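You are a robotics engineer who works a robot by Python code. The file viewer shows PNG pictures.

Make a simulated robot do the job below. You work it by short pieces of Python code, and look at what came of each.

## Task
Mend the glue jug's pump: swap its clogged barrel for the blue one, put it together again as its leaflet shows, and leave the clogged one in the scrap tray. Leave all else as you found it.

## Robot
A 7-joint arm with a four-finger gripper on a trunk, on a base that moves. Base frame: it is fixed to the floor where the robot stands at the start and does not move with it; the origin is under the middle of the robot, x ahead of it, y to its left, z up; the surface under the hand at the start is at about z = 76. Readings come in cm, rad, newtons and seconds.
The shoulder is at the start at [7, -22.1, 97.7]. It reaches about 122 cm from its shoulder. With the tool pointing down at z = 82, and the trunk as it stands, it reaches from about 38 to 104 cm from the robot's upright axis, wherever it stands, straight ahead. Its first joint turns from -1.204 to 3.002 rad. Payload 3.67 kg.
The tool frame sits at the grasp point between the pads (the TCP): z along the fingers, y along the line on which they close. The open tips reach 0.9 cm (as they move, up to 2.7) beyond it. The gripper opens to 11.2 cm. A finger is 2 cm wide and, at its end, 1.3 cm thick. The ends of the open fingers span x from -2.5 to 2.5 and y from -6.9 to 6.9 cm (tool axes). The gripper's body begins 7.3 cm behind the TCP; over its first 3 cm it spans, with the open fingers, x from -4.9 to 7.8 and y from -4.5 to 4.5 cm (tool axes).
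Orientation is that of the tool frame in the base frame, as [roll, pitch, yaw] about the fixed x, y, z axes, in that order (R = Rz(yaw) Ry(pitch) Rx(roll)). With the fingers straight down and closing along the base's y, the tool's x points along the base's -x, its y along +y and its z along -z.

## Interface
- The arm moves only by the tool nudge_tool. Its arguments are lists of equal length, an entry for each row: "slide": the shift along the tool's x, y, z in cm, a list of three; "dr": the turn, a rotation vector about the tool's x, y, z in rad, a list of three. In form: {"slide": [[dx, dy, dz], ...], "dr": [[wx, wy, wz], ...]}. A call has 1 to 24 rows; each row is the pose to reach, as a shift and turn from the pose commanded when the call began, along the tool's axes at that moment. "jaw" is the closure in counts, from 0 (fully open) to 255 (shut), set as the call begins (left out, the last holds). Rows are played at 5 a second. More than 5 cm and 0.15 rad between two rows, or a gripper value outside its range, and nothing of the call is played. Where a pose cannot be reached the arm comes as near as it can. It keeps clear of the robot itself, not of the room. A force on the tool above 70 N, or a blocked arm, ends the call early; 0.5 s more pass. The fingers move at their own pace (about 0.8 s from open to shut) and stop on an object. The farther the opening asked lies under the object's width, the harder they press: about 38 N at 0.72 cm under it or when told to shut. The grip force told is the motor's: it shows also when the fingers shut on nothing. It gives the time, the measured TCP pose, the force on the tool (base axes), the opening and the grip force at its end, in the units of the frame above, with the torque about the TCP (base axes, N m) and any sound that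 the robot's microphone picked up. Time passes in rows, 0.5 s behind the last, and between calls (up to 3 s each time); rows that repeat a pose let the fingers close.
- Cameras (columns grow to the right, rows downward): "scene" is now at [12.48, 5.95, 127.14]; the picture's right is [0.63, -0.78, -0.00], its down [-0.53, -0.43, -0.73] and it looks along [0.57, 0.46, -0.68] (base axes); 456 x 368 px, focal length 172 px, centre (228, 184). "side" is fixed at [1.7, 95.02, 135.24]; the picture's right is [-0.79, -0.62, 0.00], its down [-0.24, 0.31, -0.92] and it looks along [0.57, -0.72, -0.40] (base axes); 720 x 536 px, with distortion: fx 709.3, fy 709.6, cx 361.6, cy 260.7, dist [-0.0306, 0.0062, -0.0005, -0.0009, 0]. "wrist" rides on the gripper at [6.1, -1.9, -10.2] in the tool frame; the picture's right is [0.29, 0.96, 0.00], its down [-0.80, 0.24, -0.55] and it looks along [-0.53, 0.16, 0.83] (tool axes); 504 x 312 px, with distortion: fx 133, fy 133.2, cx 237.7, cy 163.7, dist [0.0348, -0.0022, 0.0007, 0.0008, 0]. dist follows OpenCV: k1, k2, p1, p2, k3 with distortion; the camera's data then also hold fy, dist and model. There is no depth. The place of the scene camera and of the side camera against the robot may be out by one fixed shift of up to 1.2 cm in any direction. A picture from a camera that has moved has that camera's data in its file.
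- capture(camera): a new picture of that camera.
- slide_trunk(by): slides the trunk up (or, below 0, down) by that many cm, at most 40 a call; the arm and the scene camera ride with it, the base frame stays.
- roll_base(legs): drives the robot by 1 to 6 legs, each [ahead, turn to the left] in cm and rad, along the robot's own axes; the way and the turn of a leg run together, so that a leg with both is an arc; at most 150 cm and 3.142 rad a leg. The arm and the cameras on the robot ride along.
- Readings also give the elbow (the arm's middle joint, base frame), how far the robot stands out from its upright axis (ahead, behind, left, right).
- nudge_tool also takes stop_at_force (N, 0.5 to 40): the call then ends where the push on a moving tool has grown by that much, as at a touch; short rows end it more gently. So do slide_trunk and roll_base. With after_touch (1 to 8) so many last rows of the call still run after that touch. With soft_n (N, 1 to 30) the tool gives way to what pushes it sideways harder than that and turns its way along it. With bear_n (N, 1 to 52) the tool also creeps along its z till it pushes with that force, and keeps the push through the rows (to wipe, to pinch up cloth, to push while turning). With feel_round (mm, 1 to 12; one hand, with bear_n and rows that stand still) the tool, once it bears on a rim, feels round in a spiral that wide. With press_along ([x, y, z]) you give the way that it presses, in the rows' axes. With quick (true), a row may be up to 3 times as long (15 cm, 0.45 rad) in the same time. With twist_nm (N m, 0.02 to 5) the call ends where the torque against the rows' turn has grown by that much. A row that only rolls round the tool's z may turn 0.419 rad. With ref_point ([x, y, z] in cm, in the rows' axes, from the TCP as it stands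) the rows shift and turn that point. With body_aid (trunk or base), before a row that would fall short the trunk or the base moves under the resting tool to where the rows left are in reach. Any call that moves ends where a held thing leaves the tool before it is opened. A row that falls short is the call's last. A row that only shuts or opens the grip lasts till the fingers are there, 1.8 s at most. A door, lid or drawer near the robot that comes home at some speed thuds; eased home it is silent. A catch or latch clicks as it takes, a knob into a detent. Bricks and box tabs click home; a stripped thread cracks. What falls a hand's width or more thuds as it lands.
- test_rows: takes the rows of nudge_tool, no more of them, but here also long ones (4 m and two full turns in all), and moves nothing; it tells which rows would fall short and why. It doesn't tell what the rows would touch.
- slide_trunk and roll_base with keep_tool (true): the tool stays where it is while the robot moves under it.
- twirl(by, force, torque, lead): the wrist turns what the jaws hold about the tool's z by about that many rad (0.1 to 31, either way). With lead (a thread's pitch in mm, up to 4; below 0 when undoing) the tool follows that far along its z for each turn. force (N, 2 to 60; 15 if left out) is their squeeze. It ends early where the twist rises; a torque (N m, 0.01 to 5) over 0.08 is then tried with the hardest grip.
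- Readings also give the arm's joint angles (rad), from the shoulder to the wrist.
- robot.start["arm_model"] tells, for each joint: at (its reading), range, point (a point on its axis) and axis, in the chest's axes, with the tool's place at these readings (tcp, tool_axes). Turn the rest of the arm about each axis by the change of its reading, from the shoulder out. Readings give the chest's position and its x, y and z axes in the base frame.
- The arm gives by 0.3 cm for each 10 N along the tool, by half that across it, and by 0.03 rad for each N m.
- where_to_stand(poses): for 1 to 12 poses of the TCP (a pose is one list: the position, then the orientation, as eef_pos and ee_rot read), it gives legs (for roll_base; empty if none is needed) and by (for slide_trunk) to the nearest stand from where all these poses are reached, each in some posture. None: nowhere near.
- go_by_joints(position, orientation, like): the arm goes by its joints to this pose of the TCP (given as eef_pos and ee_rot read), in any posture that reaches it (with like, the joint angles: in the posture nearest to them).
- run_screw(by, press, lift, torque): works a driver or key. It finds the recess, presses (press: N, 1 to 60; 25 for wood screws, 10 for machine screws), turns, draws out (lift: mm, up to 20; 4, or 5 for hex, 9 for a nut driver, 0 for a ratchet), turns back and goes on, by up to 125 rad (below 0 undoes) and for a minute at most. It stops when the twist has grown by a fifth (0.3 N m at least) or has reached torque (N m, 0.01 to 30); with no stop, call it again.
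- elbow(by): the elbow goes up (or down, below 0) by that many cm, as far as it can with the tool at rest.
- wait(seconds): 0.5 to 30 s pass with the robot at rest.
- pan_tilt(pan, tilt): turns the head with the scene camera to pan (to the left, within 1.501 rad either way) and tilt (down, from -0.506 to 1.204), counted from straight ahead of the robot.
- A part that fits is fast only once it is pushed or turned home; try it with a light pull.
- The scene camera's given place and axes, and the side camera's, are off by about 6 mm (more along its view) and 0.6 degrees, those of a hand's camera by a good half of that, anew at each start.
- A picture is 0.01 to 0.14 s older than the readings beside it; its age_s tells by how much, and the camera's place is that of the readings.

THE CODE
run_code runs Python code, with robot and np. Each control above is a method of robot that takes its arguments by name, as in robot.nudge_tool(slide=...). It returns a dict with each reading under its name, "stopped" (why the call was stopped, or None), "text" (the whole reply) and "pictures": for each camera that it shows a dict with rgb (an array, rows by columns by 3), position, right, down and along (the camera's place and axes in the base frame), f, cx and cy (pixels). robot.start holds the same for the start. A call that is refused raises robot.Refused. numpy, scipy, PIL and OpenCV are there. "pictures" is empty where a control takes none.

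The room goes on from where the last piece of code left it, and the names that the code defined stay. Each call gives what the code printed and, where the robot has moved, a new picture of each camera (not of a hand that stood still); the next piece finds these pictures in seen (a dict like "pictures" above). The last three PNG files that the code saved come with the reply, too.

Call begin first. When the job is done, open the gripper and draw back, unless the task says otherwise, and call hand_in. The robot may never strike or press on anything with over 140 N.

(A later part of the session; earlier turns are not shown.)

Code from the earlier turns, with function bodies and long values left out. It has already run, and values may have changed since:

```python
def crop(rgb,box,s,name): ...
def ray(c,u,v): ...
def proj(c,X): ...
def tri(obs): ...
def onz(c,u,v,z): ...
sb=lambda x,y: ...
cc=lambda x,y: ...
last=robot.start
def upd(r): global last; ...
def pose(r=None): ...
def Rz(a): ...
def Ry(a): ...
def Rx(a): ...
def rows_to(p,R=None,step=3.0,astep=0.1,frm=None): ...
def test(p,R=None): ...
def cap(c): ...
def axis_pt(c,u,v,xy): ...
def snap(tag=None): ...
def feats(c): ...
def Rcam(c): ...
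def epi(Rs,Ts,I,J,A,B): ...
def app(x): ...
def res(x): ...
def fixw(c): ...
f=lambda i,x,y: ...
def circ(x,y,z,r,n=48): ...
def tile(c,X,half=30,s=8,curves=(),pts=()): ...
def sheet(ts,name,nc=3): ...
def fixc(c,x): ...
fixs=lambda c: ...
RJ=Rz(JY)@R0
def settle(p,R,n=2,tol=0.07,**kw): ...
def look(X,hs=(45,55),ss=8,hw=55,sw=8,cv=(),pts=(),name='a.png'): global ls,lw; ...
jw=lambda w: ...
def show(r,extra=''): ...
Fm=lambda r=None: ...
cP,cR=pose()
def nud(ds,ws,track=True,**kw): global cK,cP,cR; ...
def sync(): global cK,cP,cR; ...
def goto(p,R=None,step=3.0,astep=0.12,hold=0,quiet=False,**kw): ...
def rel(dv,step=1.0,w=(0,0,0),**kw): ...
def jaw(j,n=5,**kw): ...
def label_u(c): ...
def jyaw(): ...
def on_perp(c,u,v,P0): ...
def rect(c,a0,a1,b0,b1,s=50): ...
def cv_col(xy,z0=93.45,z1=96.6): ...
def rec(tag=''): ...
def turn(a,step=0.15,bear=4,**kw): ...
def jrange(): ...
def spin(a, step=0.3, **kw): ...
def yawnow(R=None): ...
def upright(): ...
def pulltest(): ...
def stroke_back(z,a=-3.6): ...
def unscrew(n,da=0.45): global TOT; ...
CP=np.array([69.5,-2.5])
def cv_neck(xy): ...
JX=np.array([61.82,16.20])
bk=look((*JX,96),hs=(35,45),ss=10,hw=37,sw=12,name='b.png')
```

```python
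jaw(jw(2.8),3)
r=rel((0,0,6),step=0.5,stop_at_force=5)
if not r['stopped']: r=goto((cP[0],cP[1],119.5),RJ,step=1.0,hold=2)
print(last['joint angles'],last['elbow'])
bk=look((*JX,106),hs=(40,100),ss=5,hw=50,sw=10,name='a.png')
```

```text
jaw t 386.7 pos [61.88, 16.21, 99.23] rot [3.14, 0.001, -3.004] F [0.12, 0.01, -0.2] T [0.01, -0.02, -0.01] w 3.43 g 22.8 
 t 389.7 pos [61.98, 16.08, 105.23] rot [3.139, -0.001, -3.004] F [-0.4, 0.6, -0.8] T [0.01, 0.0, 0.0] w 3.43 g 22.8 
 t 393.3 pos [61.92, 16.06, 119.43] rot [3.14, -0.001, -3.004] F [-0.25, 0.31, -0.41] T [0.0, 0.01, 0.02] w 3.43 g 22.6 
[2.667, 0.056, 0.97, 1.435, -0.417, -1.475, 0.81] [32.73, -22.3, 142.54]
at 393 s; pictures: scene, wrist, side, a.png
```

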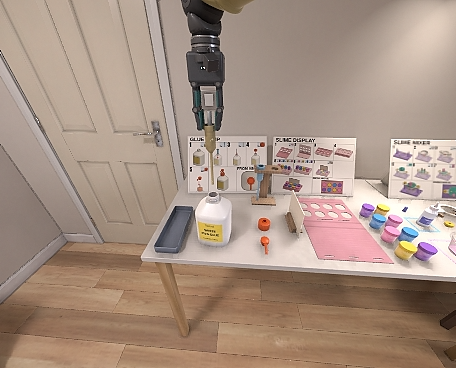

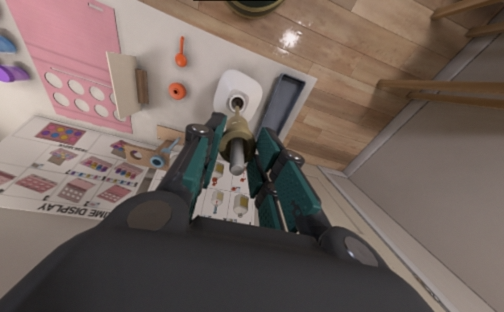

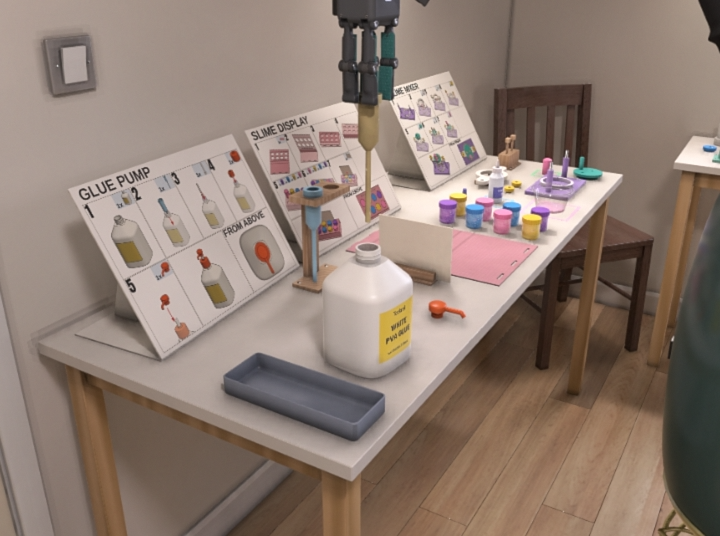

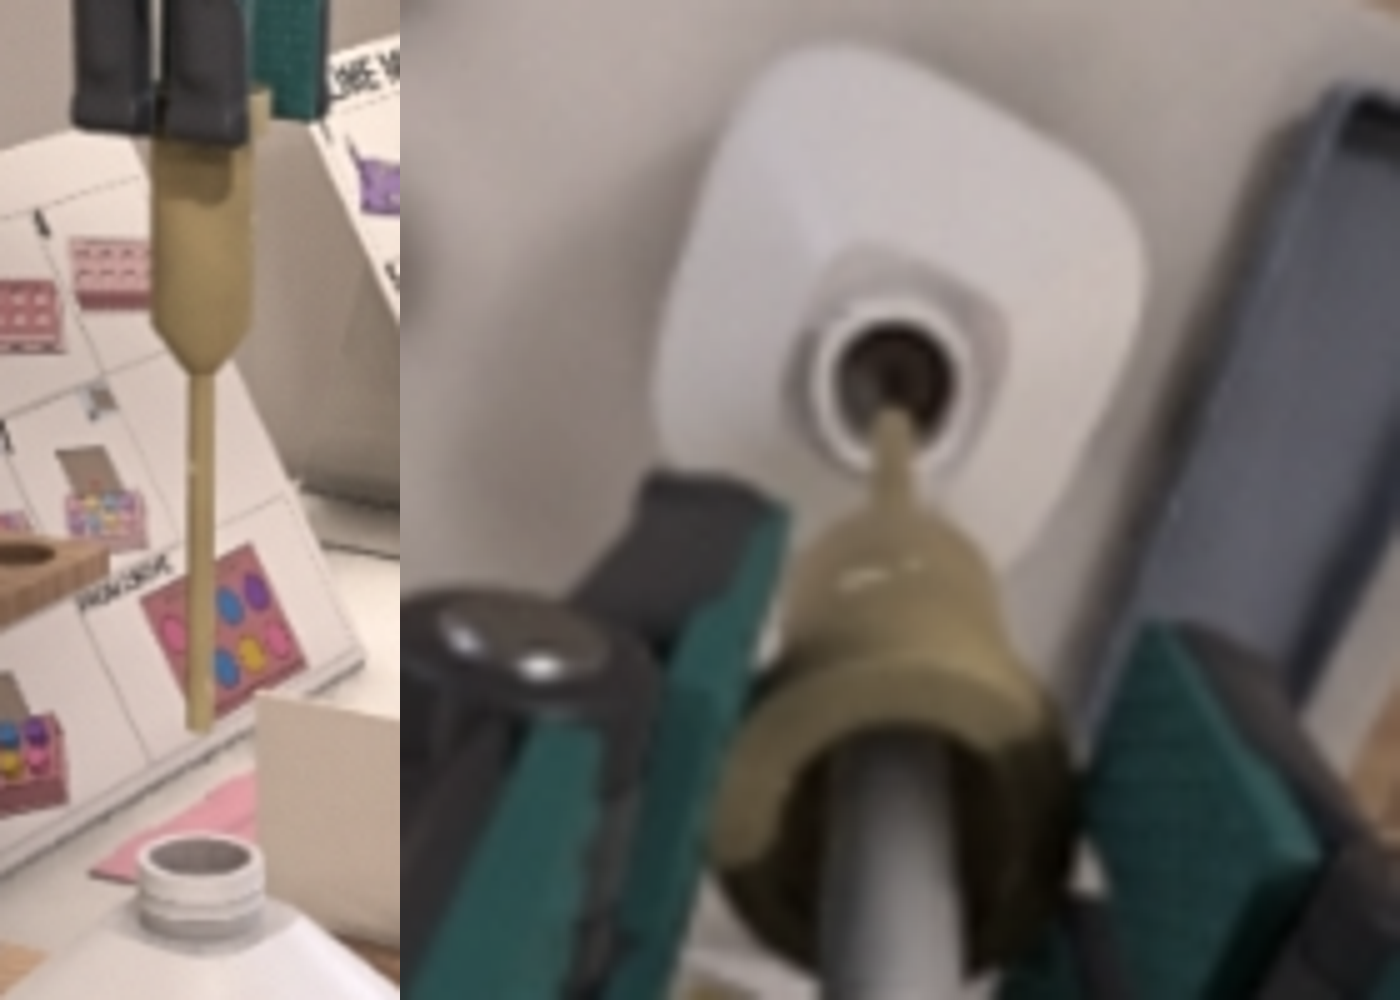

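```python
p,R=pose()
tipw=tri([bk(199,728),bk(893,412)]); print('tip',tipw,'in tool',R.T@(tipw[0]-p), axis_pt(*bk(199,728),p[:2])[0], 'cone end',axis_pt(*bk(202,372),p[:2])[0],'cone start',axis_pt(*bk(202,320),p[:2])[0])
HX=np.array([87.18,-5.04])
goto((*HX,119.5),RJ,step=2.0,hold=1)
goto((*HX,116.5),RJ,step=1.0,hold=1)
bk=look((*HX,98),hs=(40,60),ss=8,hw=48,sw=10,name='a.png',cv=[circ(*HX,94.5,1.5)])
```

```text
tip (array([61.85, 16.05, 99.02]), [0.18, 0.18]) in tool [ 0.05029999 -0.03281051 20.41003413] [62.01 16.13 99.05] cone end [ 61.97  16.1  109.82] cone start [ 61.97  16.1  111.33]
 t 397.4 pos [86.99, -5.25, 119.47] rot [3.14, 0.001, -3.004] F [0.4, 0.1, 0.0] T [0.02, 0.0, 0.0] w 3.43 g 22.3 
 t 398.6 pos [87.05, -5.03, 116.65] rot [3.14, 0.001, -3.004] F [0.2, 0.3, -0.7] T [-0.01, 0.0, 0.02] w 3.43 g 22.9
at 399 s; pictures: scene, wrist, side, a.png
```

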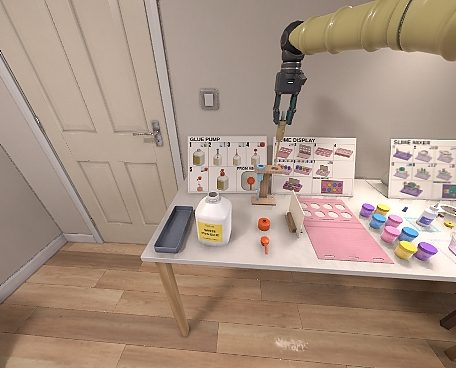

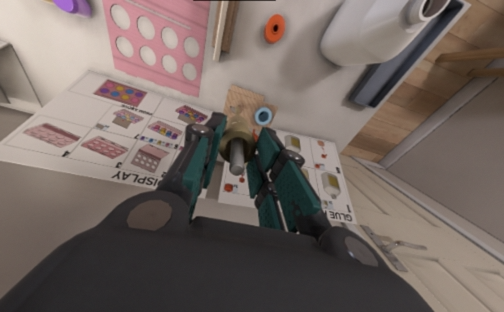

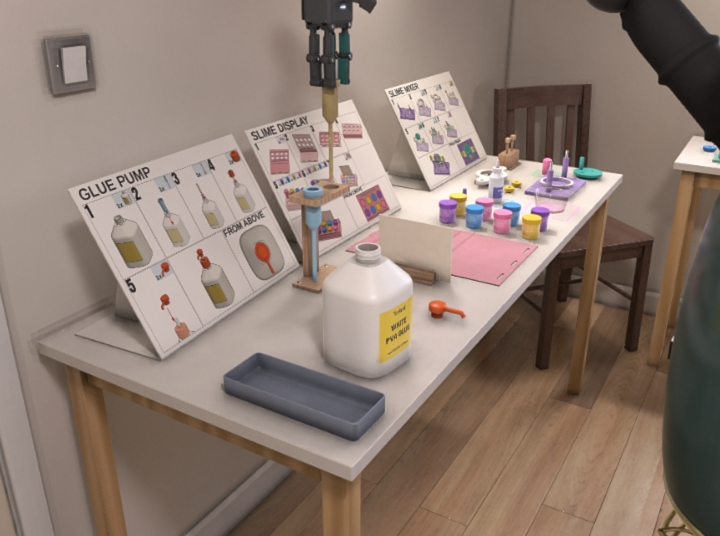

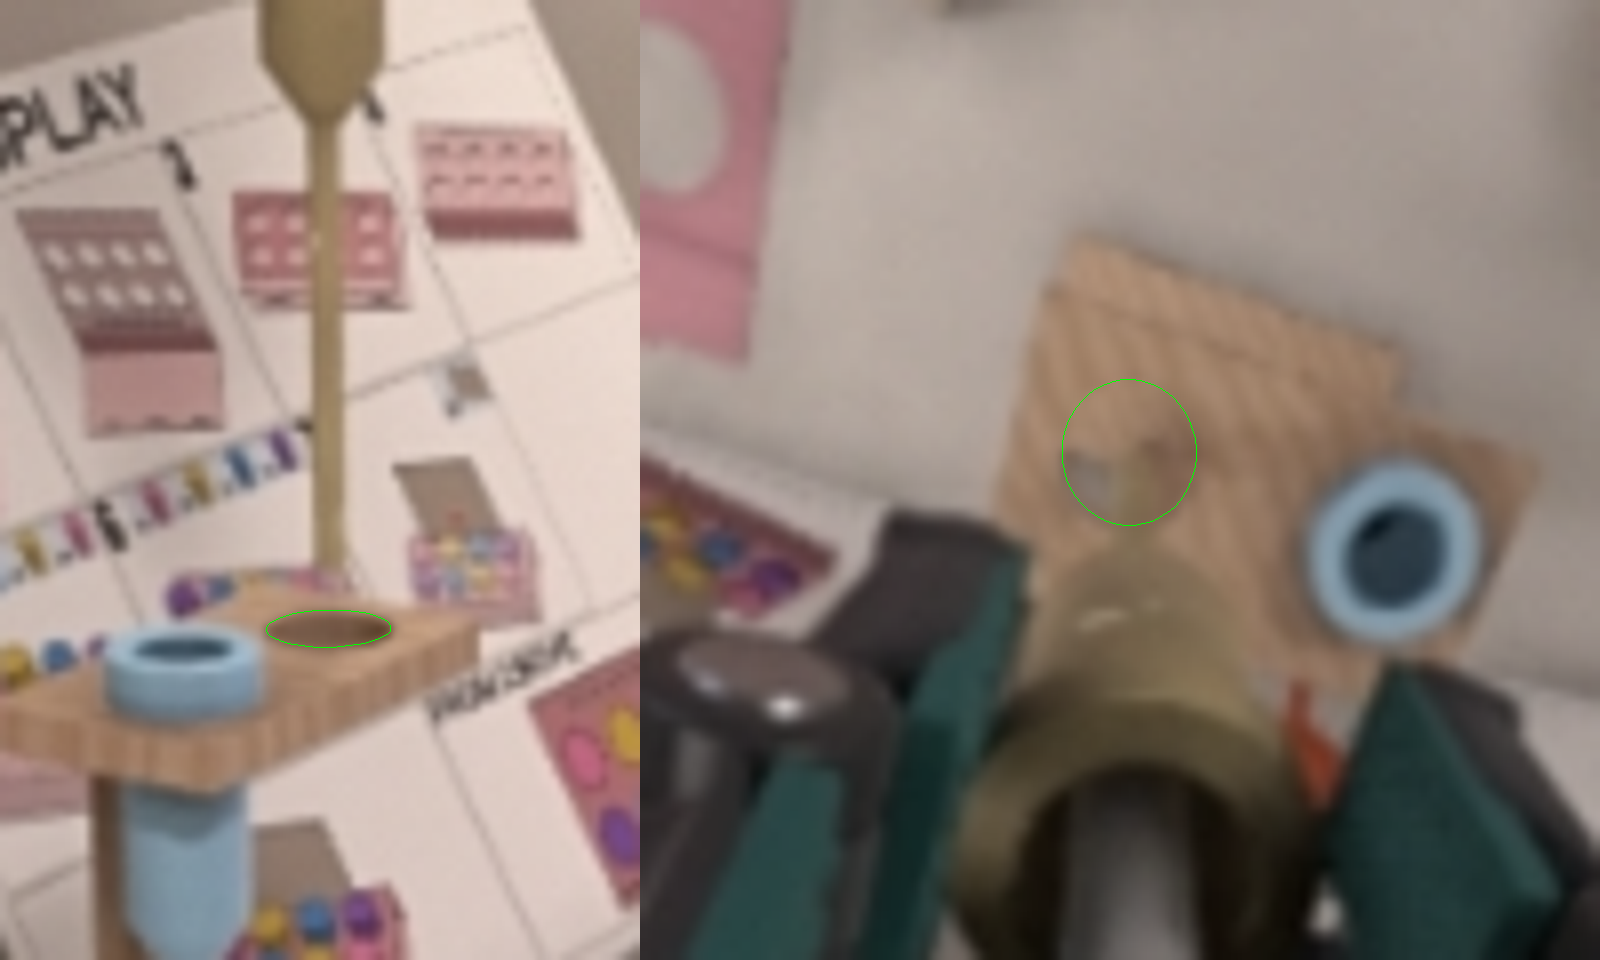

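```python
r=goto((*HX,104),RJ,step=0.6,stop_at_force=4)
if not r['stopped']:
    r=goto((*HX,98.3),RJ,step=0.25,stop_at_force=4)
if not r['stopped']:
    r=goto((*HX,97.0),RJ,step=0.1,stop_at_force=3)
bk=look((*HX,92),hs=(45,60),ss=8,hw=48,sw=10,name='a.png')
```

```text
t 404.1 pos [87.21, -4.92, 104.05] rot [3.14, -0.001, -3.004] F [0.4, -0.9, -0.8] T [0.01, 0.02, 0.01] w 3.43 g 23.4 
 t 409.0 pos [87.16, -5.03, 98.31] rot [3.14, -0.001, -3.004] F [-0.1, 0.4, -0.6] T [0.0, 0.03, -0.03] w 3.43 g 22.9 
 t 411.8 pos [87.24, -5.07, 97.51] rot [3.14, 0.001, -3.004] F [-0.8, 0.2, 1.8] T [-0.01, -0.02, -0.03] w 3.43 g 22.8 STOP stopped in row 11: the force on the tool changed by as much as was asked; the commanded pose now lies on the row's line, as far along as the tool got
    > stopped in row 11: the force on the tool changed by as much as was asked; the commanded pose now lies on the row's line, as far along as the tool got
at 412 s; pictures: scene, wrist, side, a.png
```

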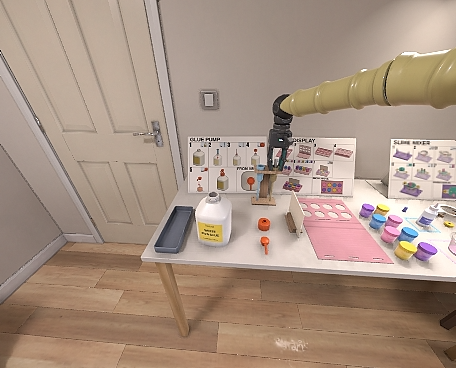

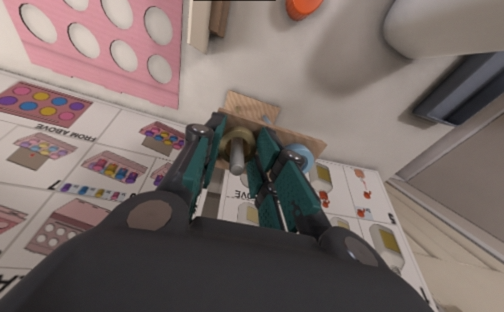

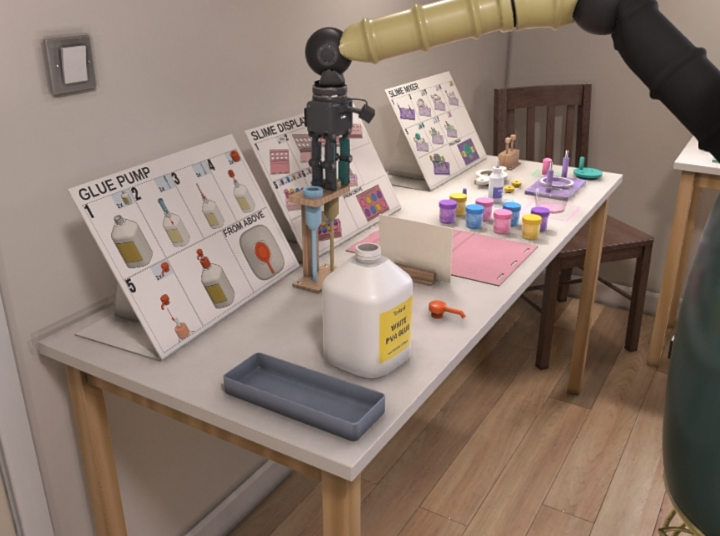

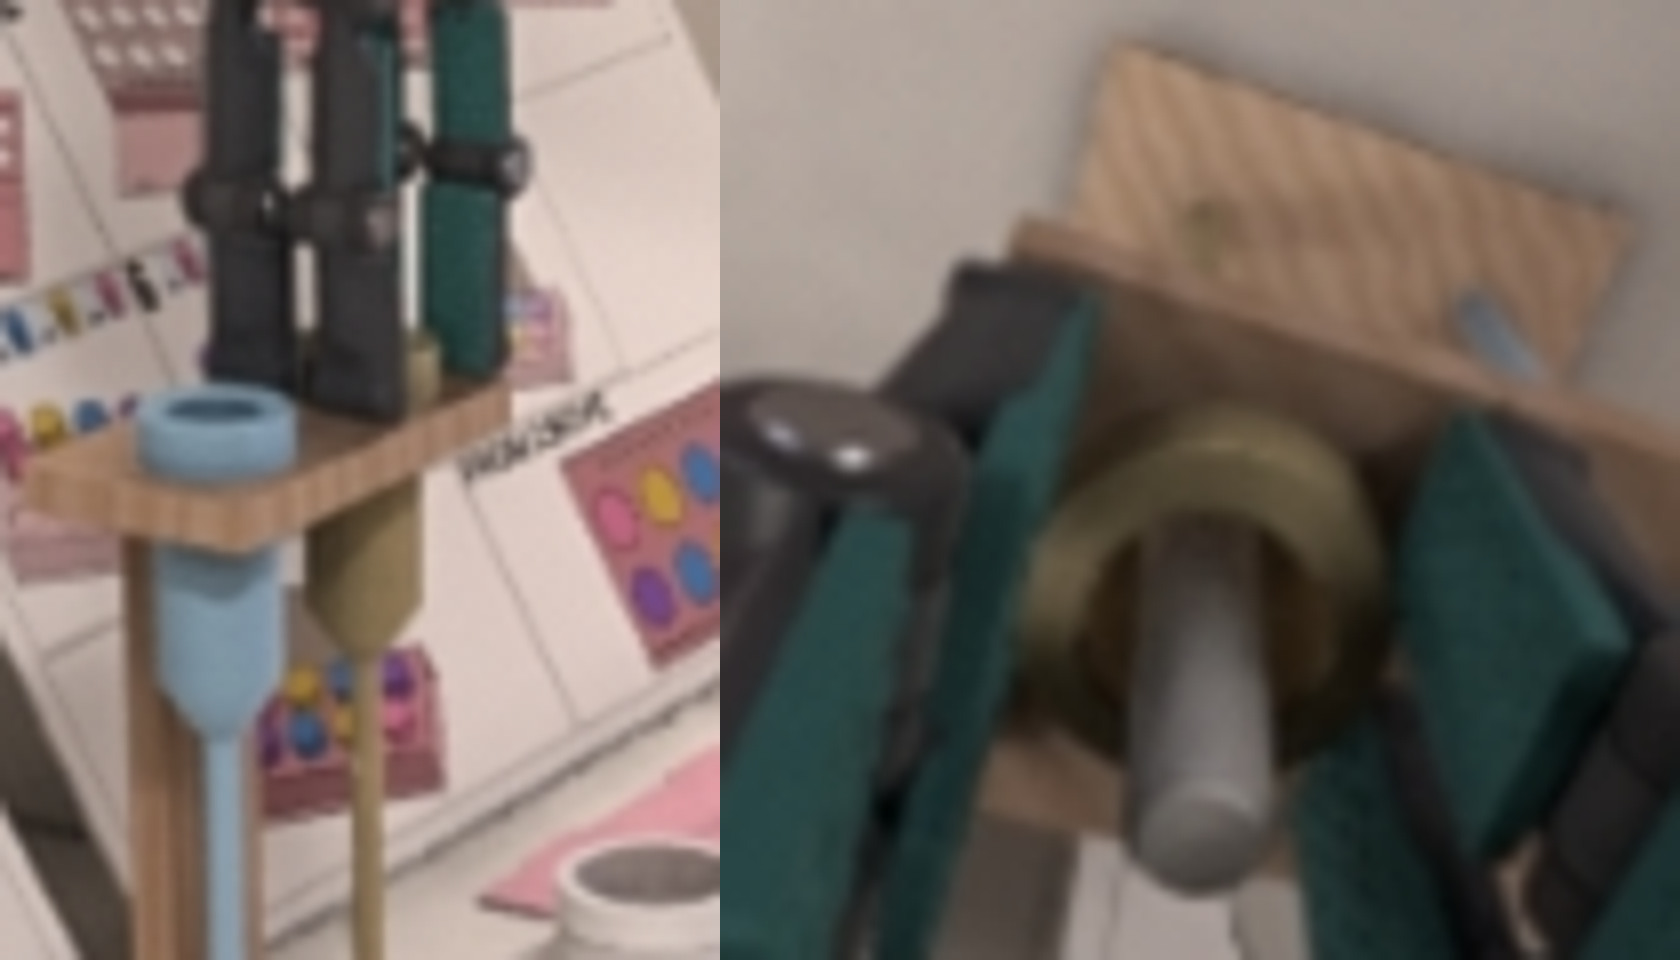

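```python
jaw(jw(4.5),4); sync()
BX=np.array([86.39,1.13])
goto((*HX,104),RJ,step=1.0,quiet=True); goto((*BX,104),RJ,step=1.5,quiet=True); goto((*BX,100),RJ,step=1.0,hold=1,quiet=True)
r=goto((*BX,97.45),RJ,step=0.4,hold=1,stop_at_force=4)
bk=look((*BX,95),hs=(45,60),ss=8,hw=48,sw=10,name='a.png')
if not r['stopped']:
    jaw(jw(3.9),3); jaw(jw(2.8),4); GBLUE=pose()
    r=rel((0,0,7),step=0.4,stop_at_force=5)
    if not r['stopped']: r=goto((cP[0],cP[1],119.5),RJ,step=1.0,hold=2)
    bk=look((*BX,106),hs=(40,90),ss=5,hw=50,sw=10,name='b.png')
```

```text
jaw t 412.9 pos [87.09, -5.13, 97.36] rot [3.139, -0.001, -3.014] F [-0.02, -0.06, 0.39] T [-0.01, 0.0, 0.05] w 4.6 g 0.0 
 t 419.4 pos [86.4, 1.19, 97.39] rot [3.137, -0.002, -3.005] F [-0.2, -0.4, -0.6] T [0.0, -0.01, 0.01] w 4.6 g 0.1 
jaw t 420.4 pos [86.44, 1.18, 97.33] rot [3.137, -0.002, -3.005] F [0.06, -0.12, -0.05] T [0.01, -0.02, -0.01] w 3.95 g 0.2 
jaw t 421.6 pos [86.38, 1.3, 97.54] rot [3.139, -0.002, -3.005] F [0.14, -1.54, 0.78] T [-0.07, -0.01, 0.01] w 3.43 g 22.6 
 t 425.7 pos [86.35, 1.13, 104.5] rot [-3.142, 0.001, -3.005] F [-0.7, -0.5, -0.2] T [-0.02, -0.02, 0.0] w 3.43 g 21.9 
 t 429.5 pos [86.24, 1.13, 119.66] rot [-3.142, 0.001, -3.005] F [-0.06, 0.12, -0.1] T [0.0, 0.03, 0.01] w 3.43 g 22.4
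at 430 s; pictures: scene, wrist, side, a.png, b.png
```

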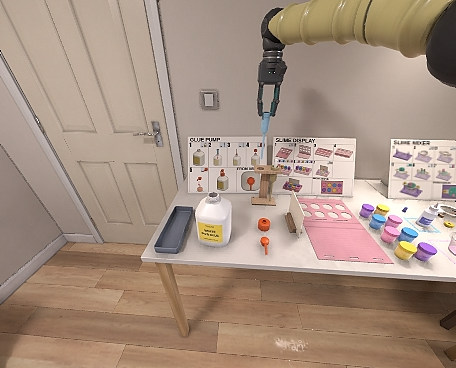

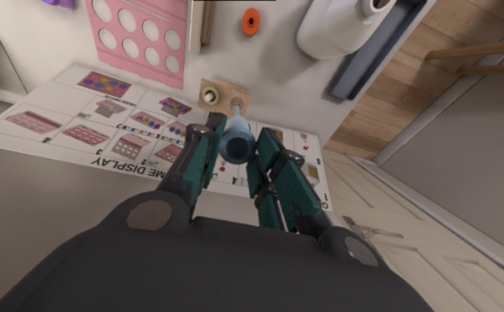

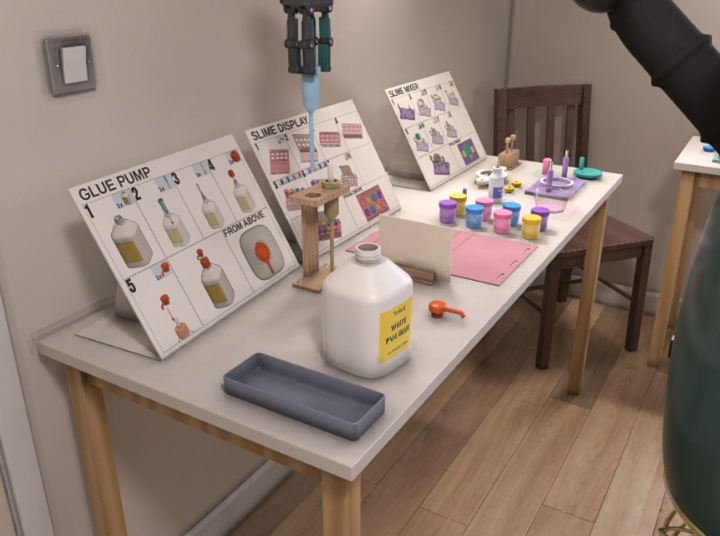

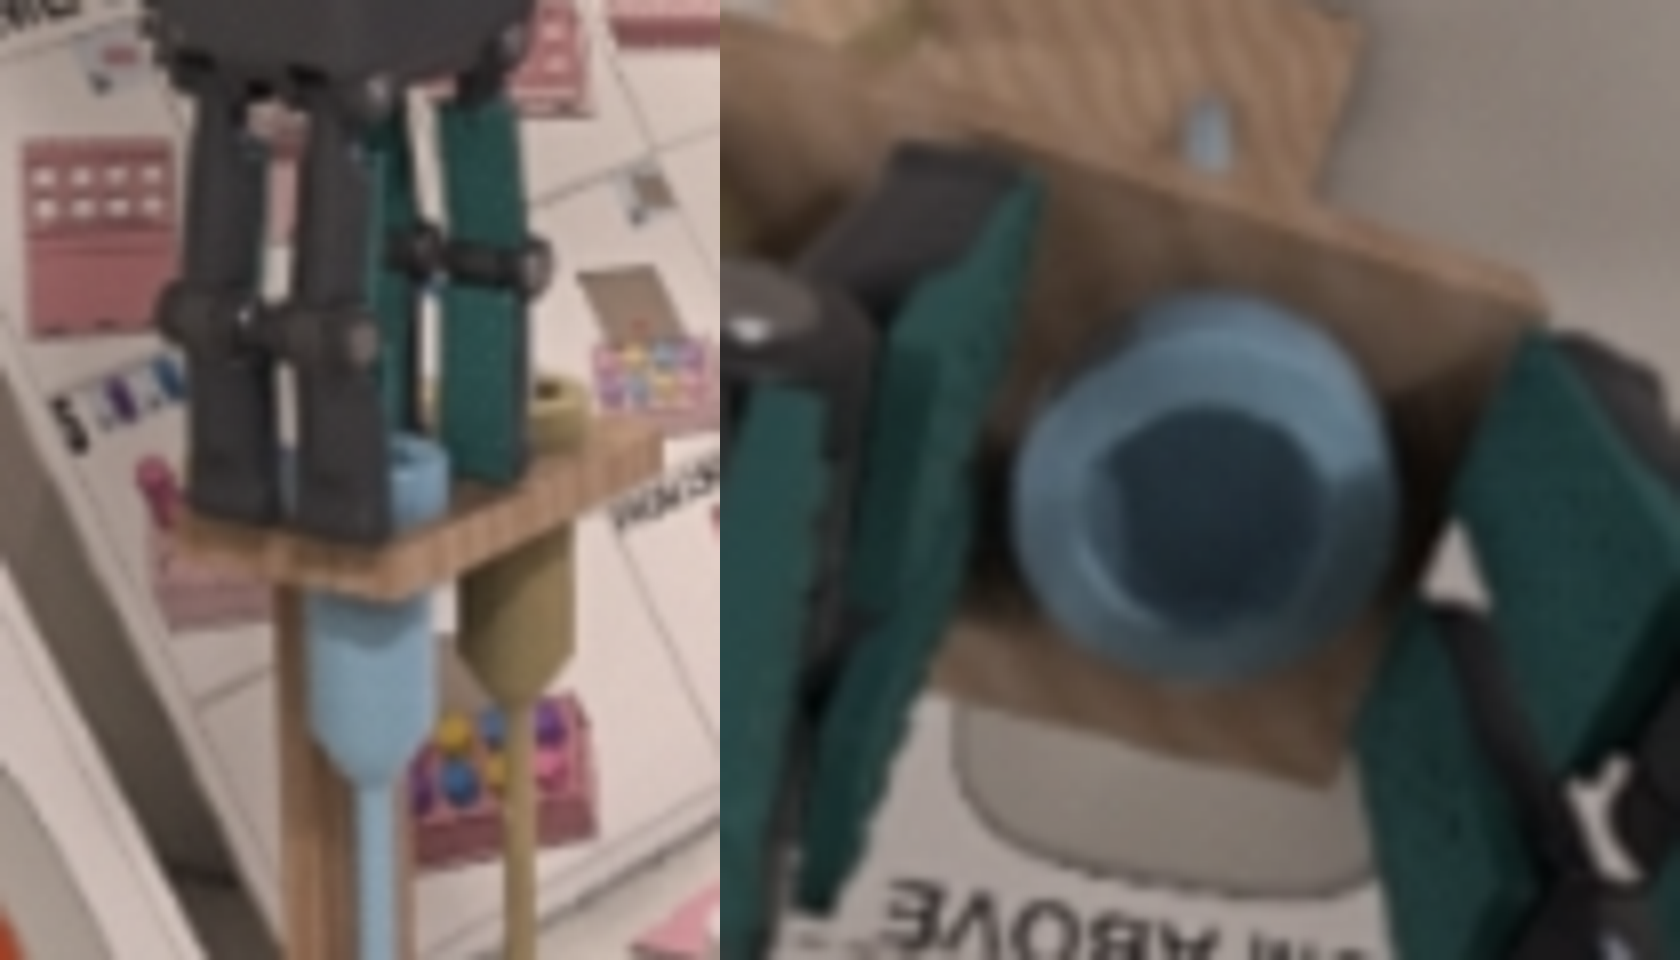

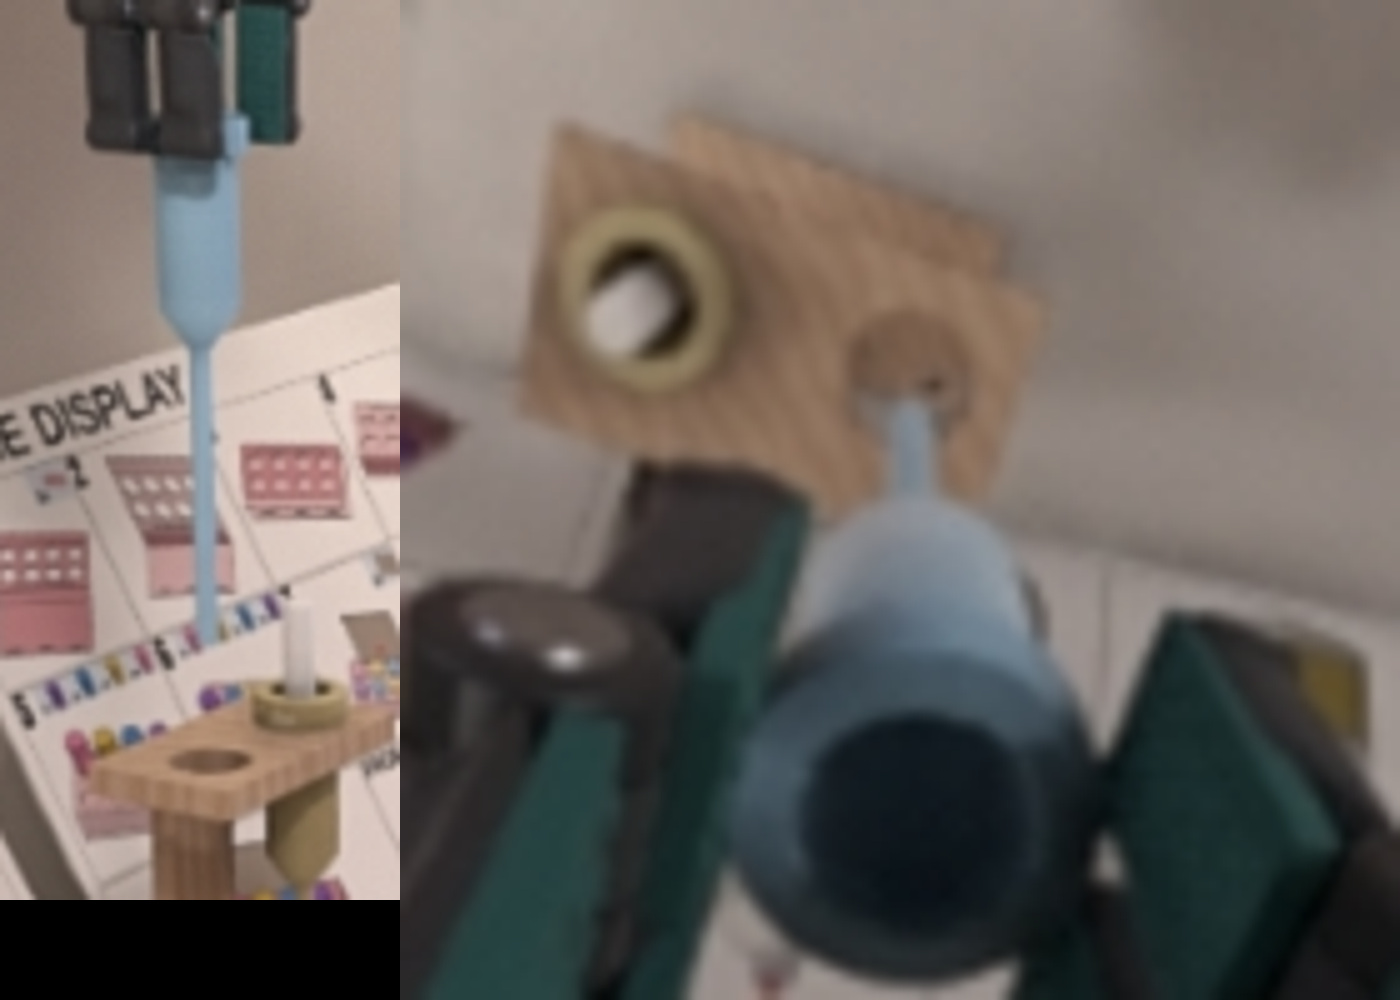

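```python
JX=np.array([61.86,16.17])
goto((*JX,119.5),RJ,step=2.0,hold=1); goto((*JX,116.5),RJ,step=1.0,hold=1)
bk=look((*JX,97),hs=(35,50),ss=9,hw=40,sw=11,name='a.png',cv=[circ(*JX,94.9,1.5)])
r=goto((*JX,105.5),RJ,step=0.6,stop_at_force=4,hold=1)
bk=look((*JX,97),hs=(35,50),ss=9,hw=40,sw=11,name='b.png',cv=[circ(*JX,94.9,1.5)])
```

```text
t 433.1 pos [61.95, 16.22, 119.57] rot [-3.142, -0.001, -3.005] F [-0.4, -0.4, -0.7] T [-0.04, 0.02, 0.02] w 3.43 g 21.9 
 t 434.3 pos [61.81, 16.3, 116.36] rot [-3.14, -0.001, -3.005] F [-0.5, -0.5, -0.7] T [0.0, 0.02, -0.01] w 3.43 g 22.1 
 t 439.0 pos [61.85, 16.22, 105.46] rot [-3.142, -0.001, -3.005] F [0.2, -0.9, -0.6] T [-0.03, 0.03, -0.02] w 3.43 g 22.7
at 439 s; pictures: scene, wrist, side, a.png, b.png
```

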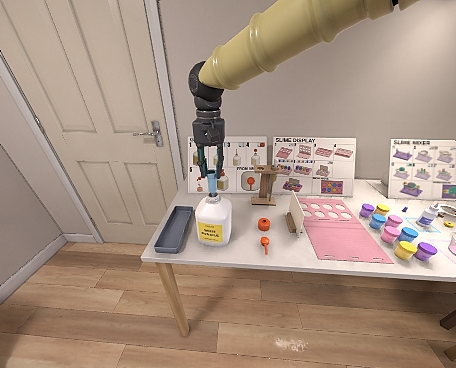

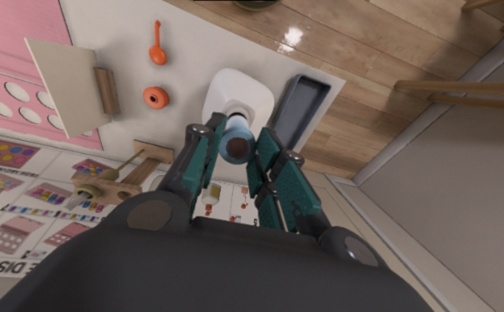

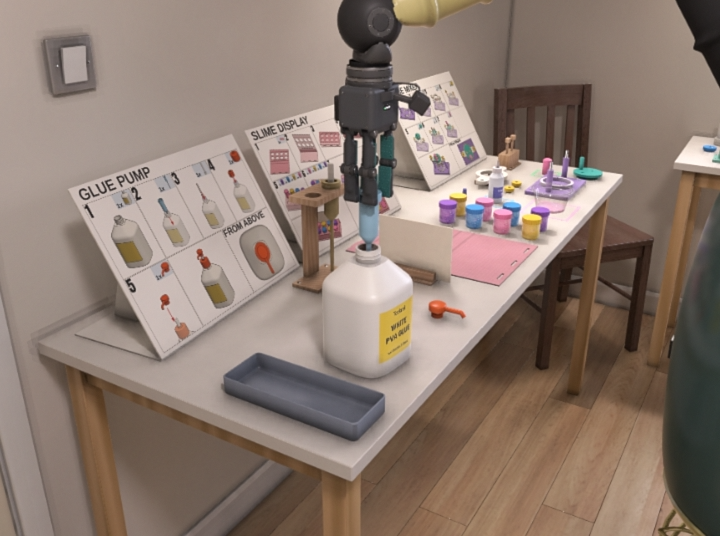

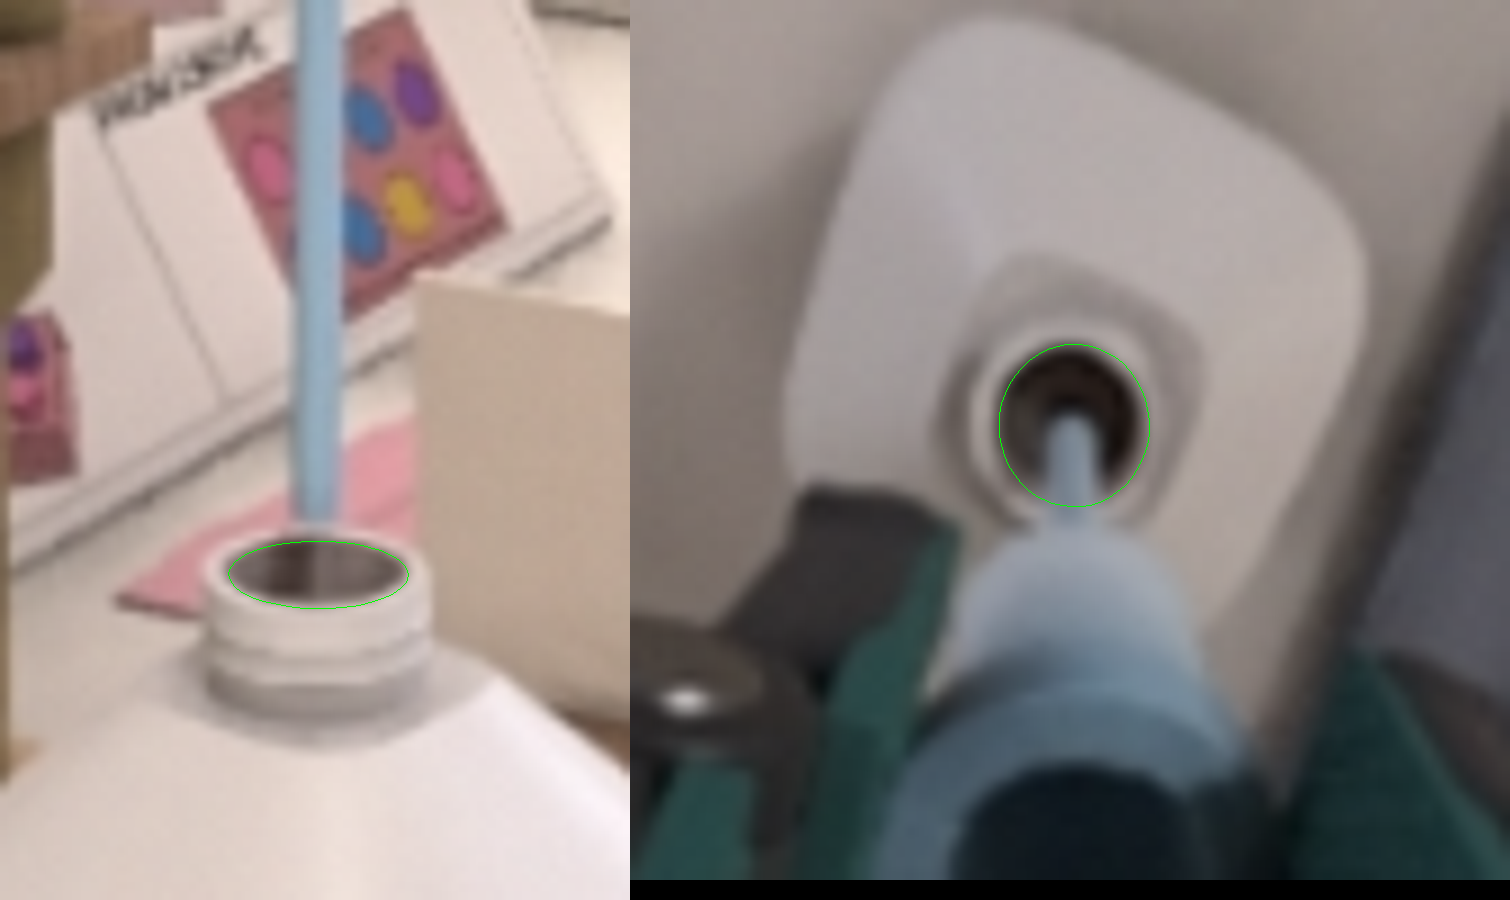

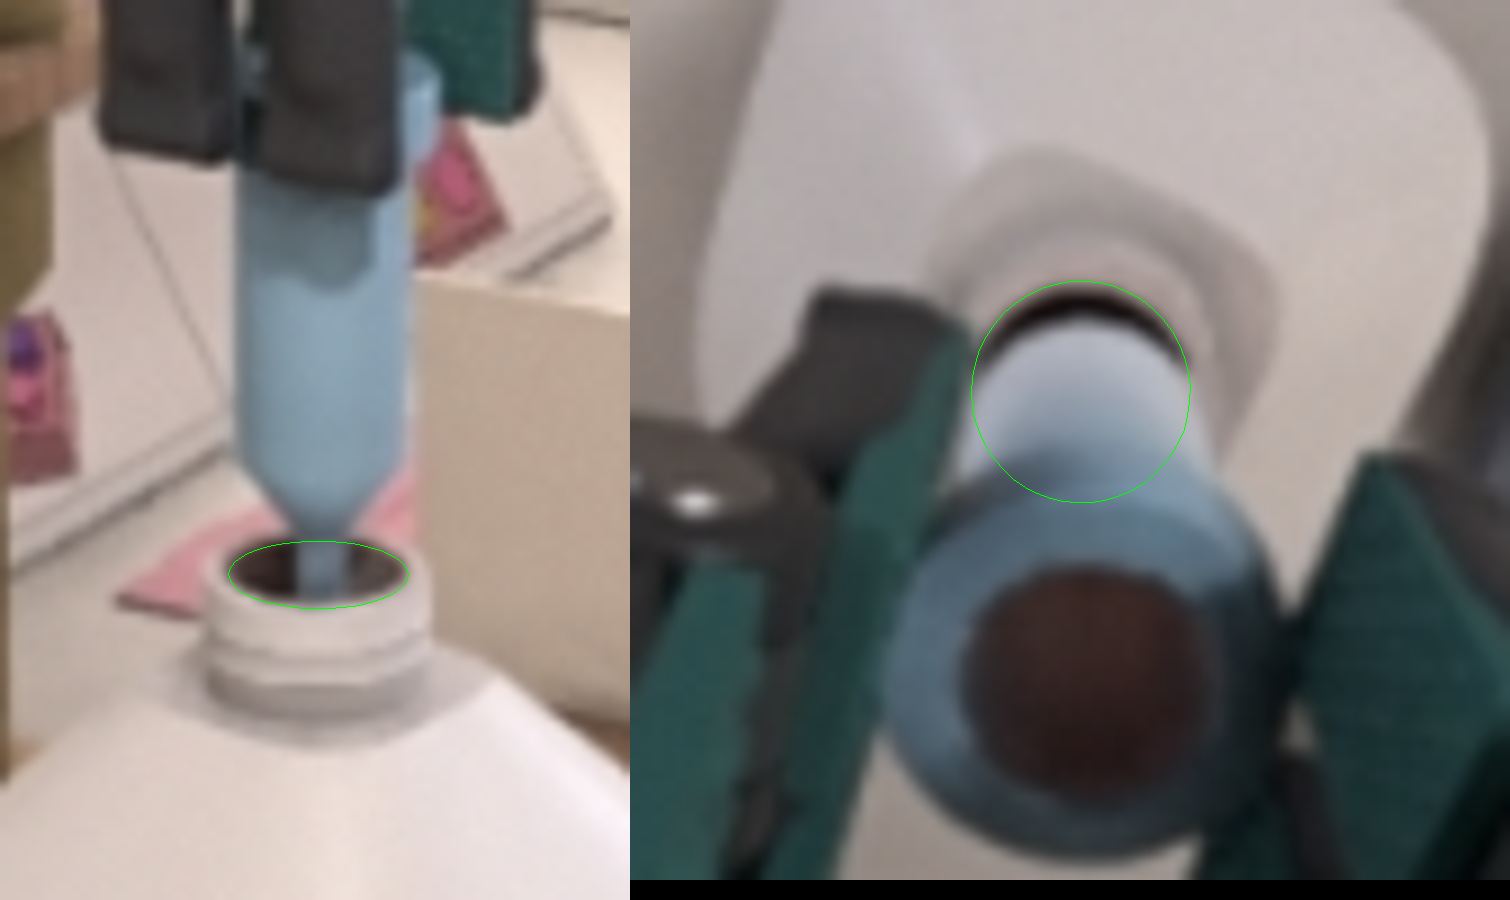

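```python
JX=np.array([61.89,16.17])
r=goto((*JX,98.7),RJ,step=0.3,stop_at_force=4)
if not r['stopped']:
    r=goto((*JX,97.4),RJ,step=0.1,stop_at_force=4)
if pose()[0][2]<98.15:
    jaw(jw(4.8),4); sync(); goto((*JX,103),RJ,step=1.0,hold=1)
bk=look((*JX,96),hs=(35,45),ss=10,hw=37,sw=12,cv=cv_neck(JX)[:2],name='a.png')
```

```text
t 444.1 pos [61.94, 16.18, 98.69] rot [-3.142, 0.001, -3.005] F [-0.3, 0.2, -0.8] T [-0.01, -0.01, -0.04] w 3.43 g 22.7 
 t 446.8 pos [61.89, 16.19, 97.86] rot [-3.142, 0.001, -3.005] F [0.4, 0.8, 0.0] T [0.0, 0.02, 0.02] w 3.43 g 22.4 STOP stopped in row 11: the force on the tool changed by as much as was asked; the commanded pose now lies on the row's line, as far along as the tool got
    > stopped in row 11: the force on the tool changed by as much as was asked; the commanded pose now lies on the row's line, as far along as the tool got
jaw t 447.9 pos [61.91, 16.18, 97.85] rot [-3.142, 0.001, -3.005] F [0.22, 0.07, 0.02] T [0.01, 0.0, -0.01] w 4.85 g 0.0 
 t 449.6 pos [61.76, 16.3, 103.07] rot [-3.142, -0.001, -3.005] F [0.0, 0.1, -0.4] T [0.01, 0.03, 0.01] w 4.85 g 0.1
at 450 s; pictures: scene, wrist, side, a.png
```

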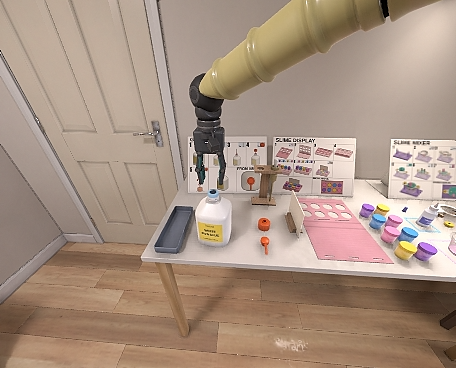

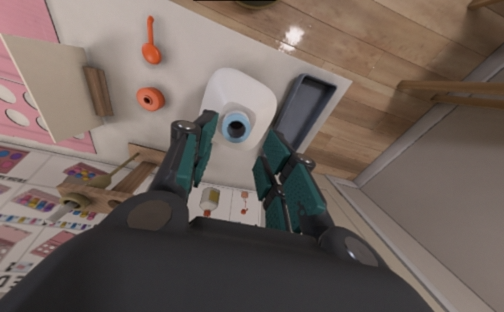

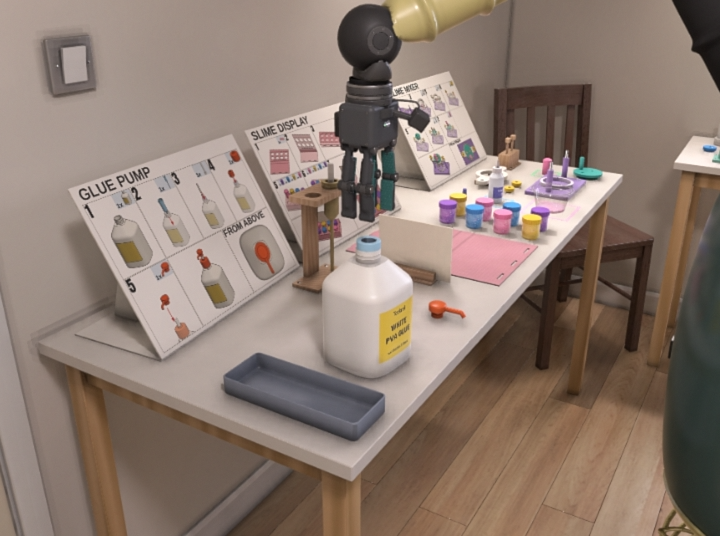

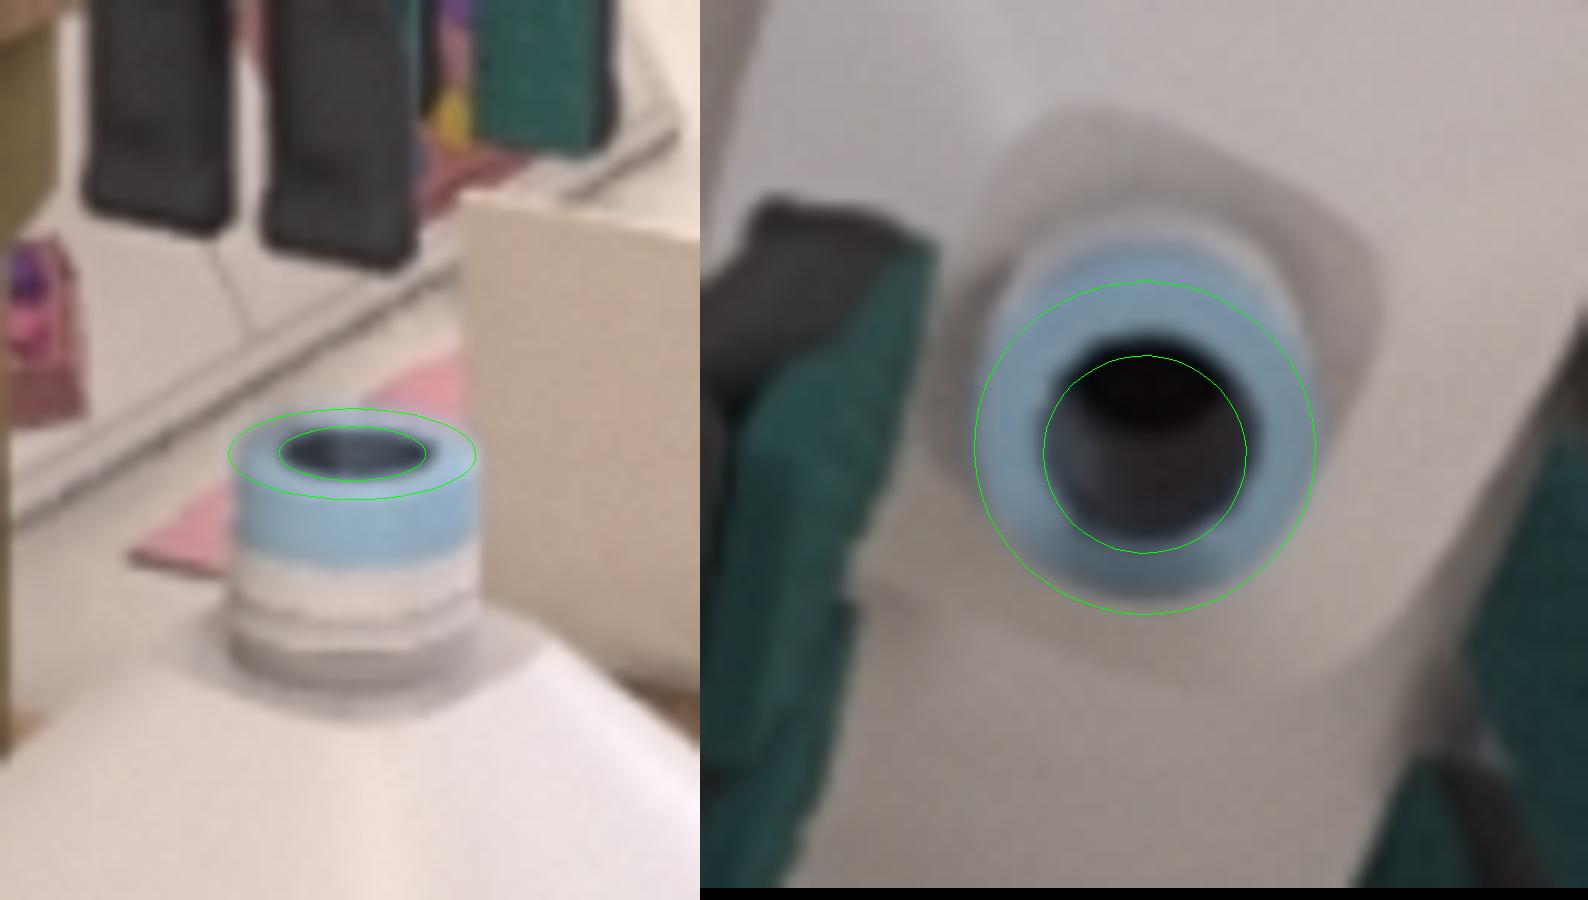

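```python
BJ=np.array([61.79,16.14])
goto((*JX,106),RJ,quiet=True); goto((*HX,106),RJ,quiet=True,jaw=jw(3.5)); goto((*HX,103),RJ,hold=1)
bk=look((*HX,97),hs=(35,45),ss=10,hw=37,sw=12,cv=[circ(*HX,95.7,1.85),circ(*HX,95.7,1.1),circ(*HX,99.1,0.6)],name='a.png')
r=goto((*HX,99.0),RJ,step=0.5,hold=1,stop_at_force=4)
jaw(jw(1.6),4); jaw(jw(1.0),4); jaw(jw(0.5),4)
bk=look((*HX,97),hs=(35,45),ss=10,hw=37,sw=12,name='b.png')
```

```text
t 453.9 pos [87.0, -5.19, 103.12] rot [-3.139, 0.001, -3.012] F [-0.2, -0.5, -0.3] T [0.01, 0.0, 0.0] w 3.53 g 0.0 
 t 456.2 pos [87.12, -5.16, 99.1] rot [-3.139, 0.001, -3.012] F [0.2, 0.1, -0.2] T [0.02, 0.0, 0.0] w 3.53 g 0.0 
jaw t 457.3 pos [87.13, -5.19, 99.08] rot [-3.139, 0.001, -3.012] F [0.03, -0.12, 0.01] T [0.0, -0.02, -0.02] w 1.63 g 0.1 
jaw t 458.5 pos [87.21, -5.12, 99.2] rot [-3.141, 0.001, -3.012] F [-0.27, -0.05, -0.24] T [-0.02, -0.03, 0.02] w 1.04 g 0.0 
jaw t 459.7 pos [87.23, -5.15, 99.19] rot [-3.141, 0.001, -3.012] F [-0.01, 0.15, 0.35] T [0.0, -0.01, 0.03] w 0.59 g 2.5
at 460 s; pictures: scene, wrist, side, a.png, b.png
```

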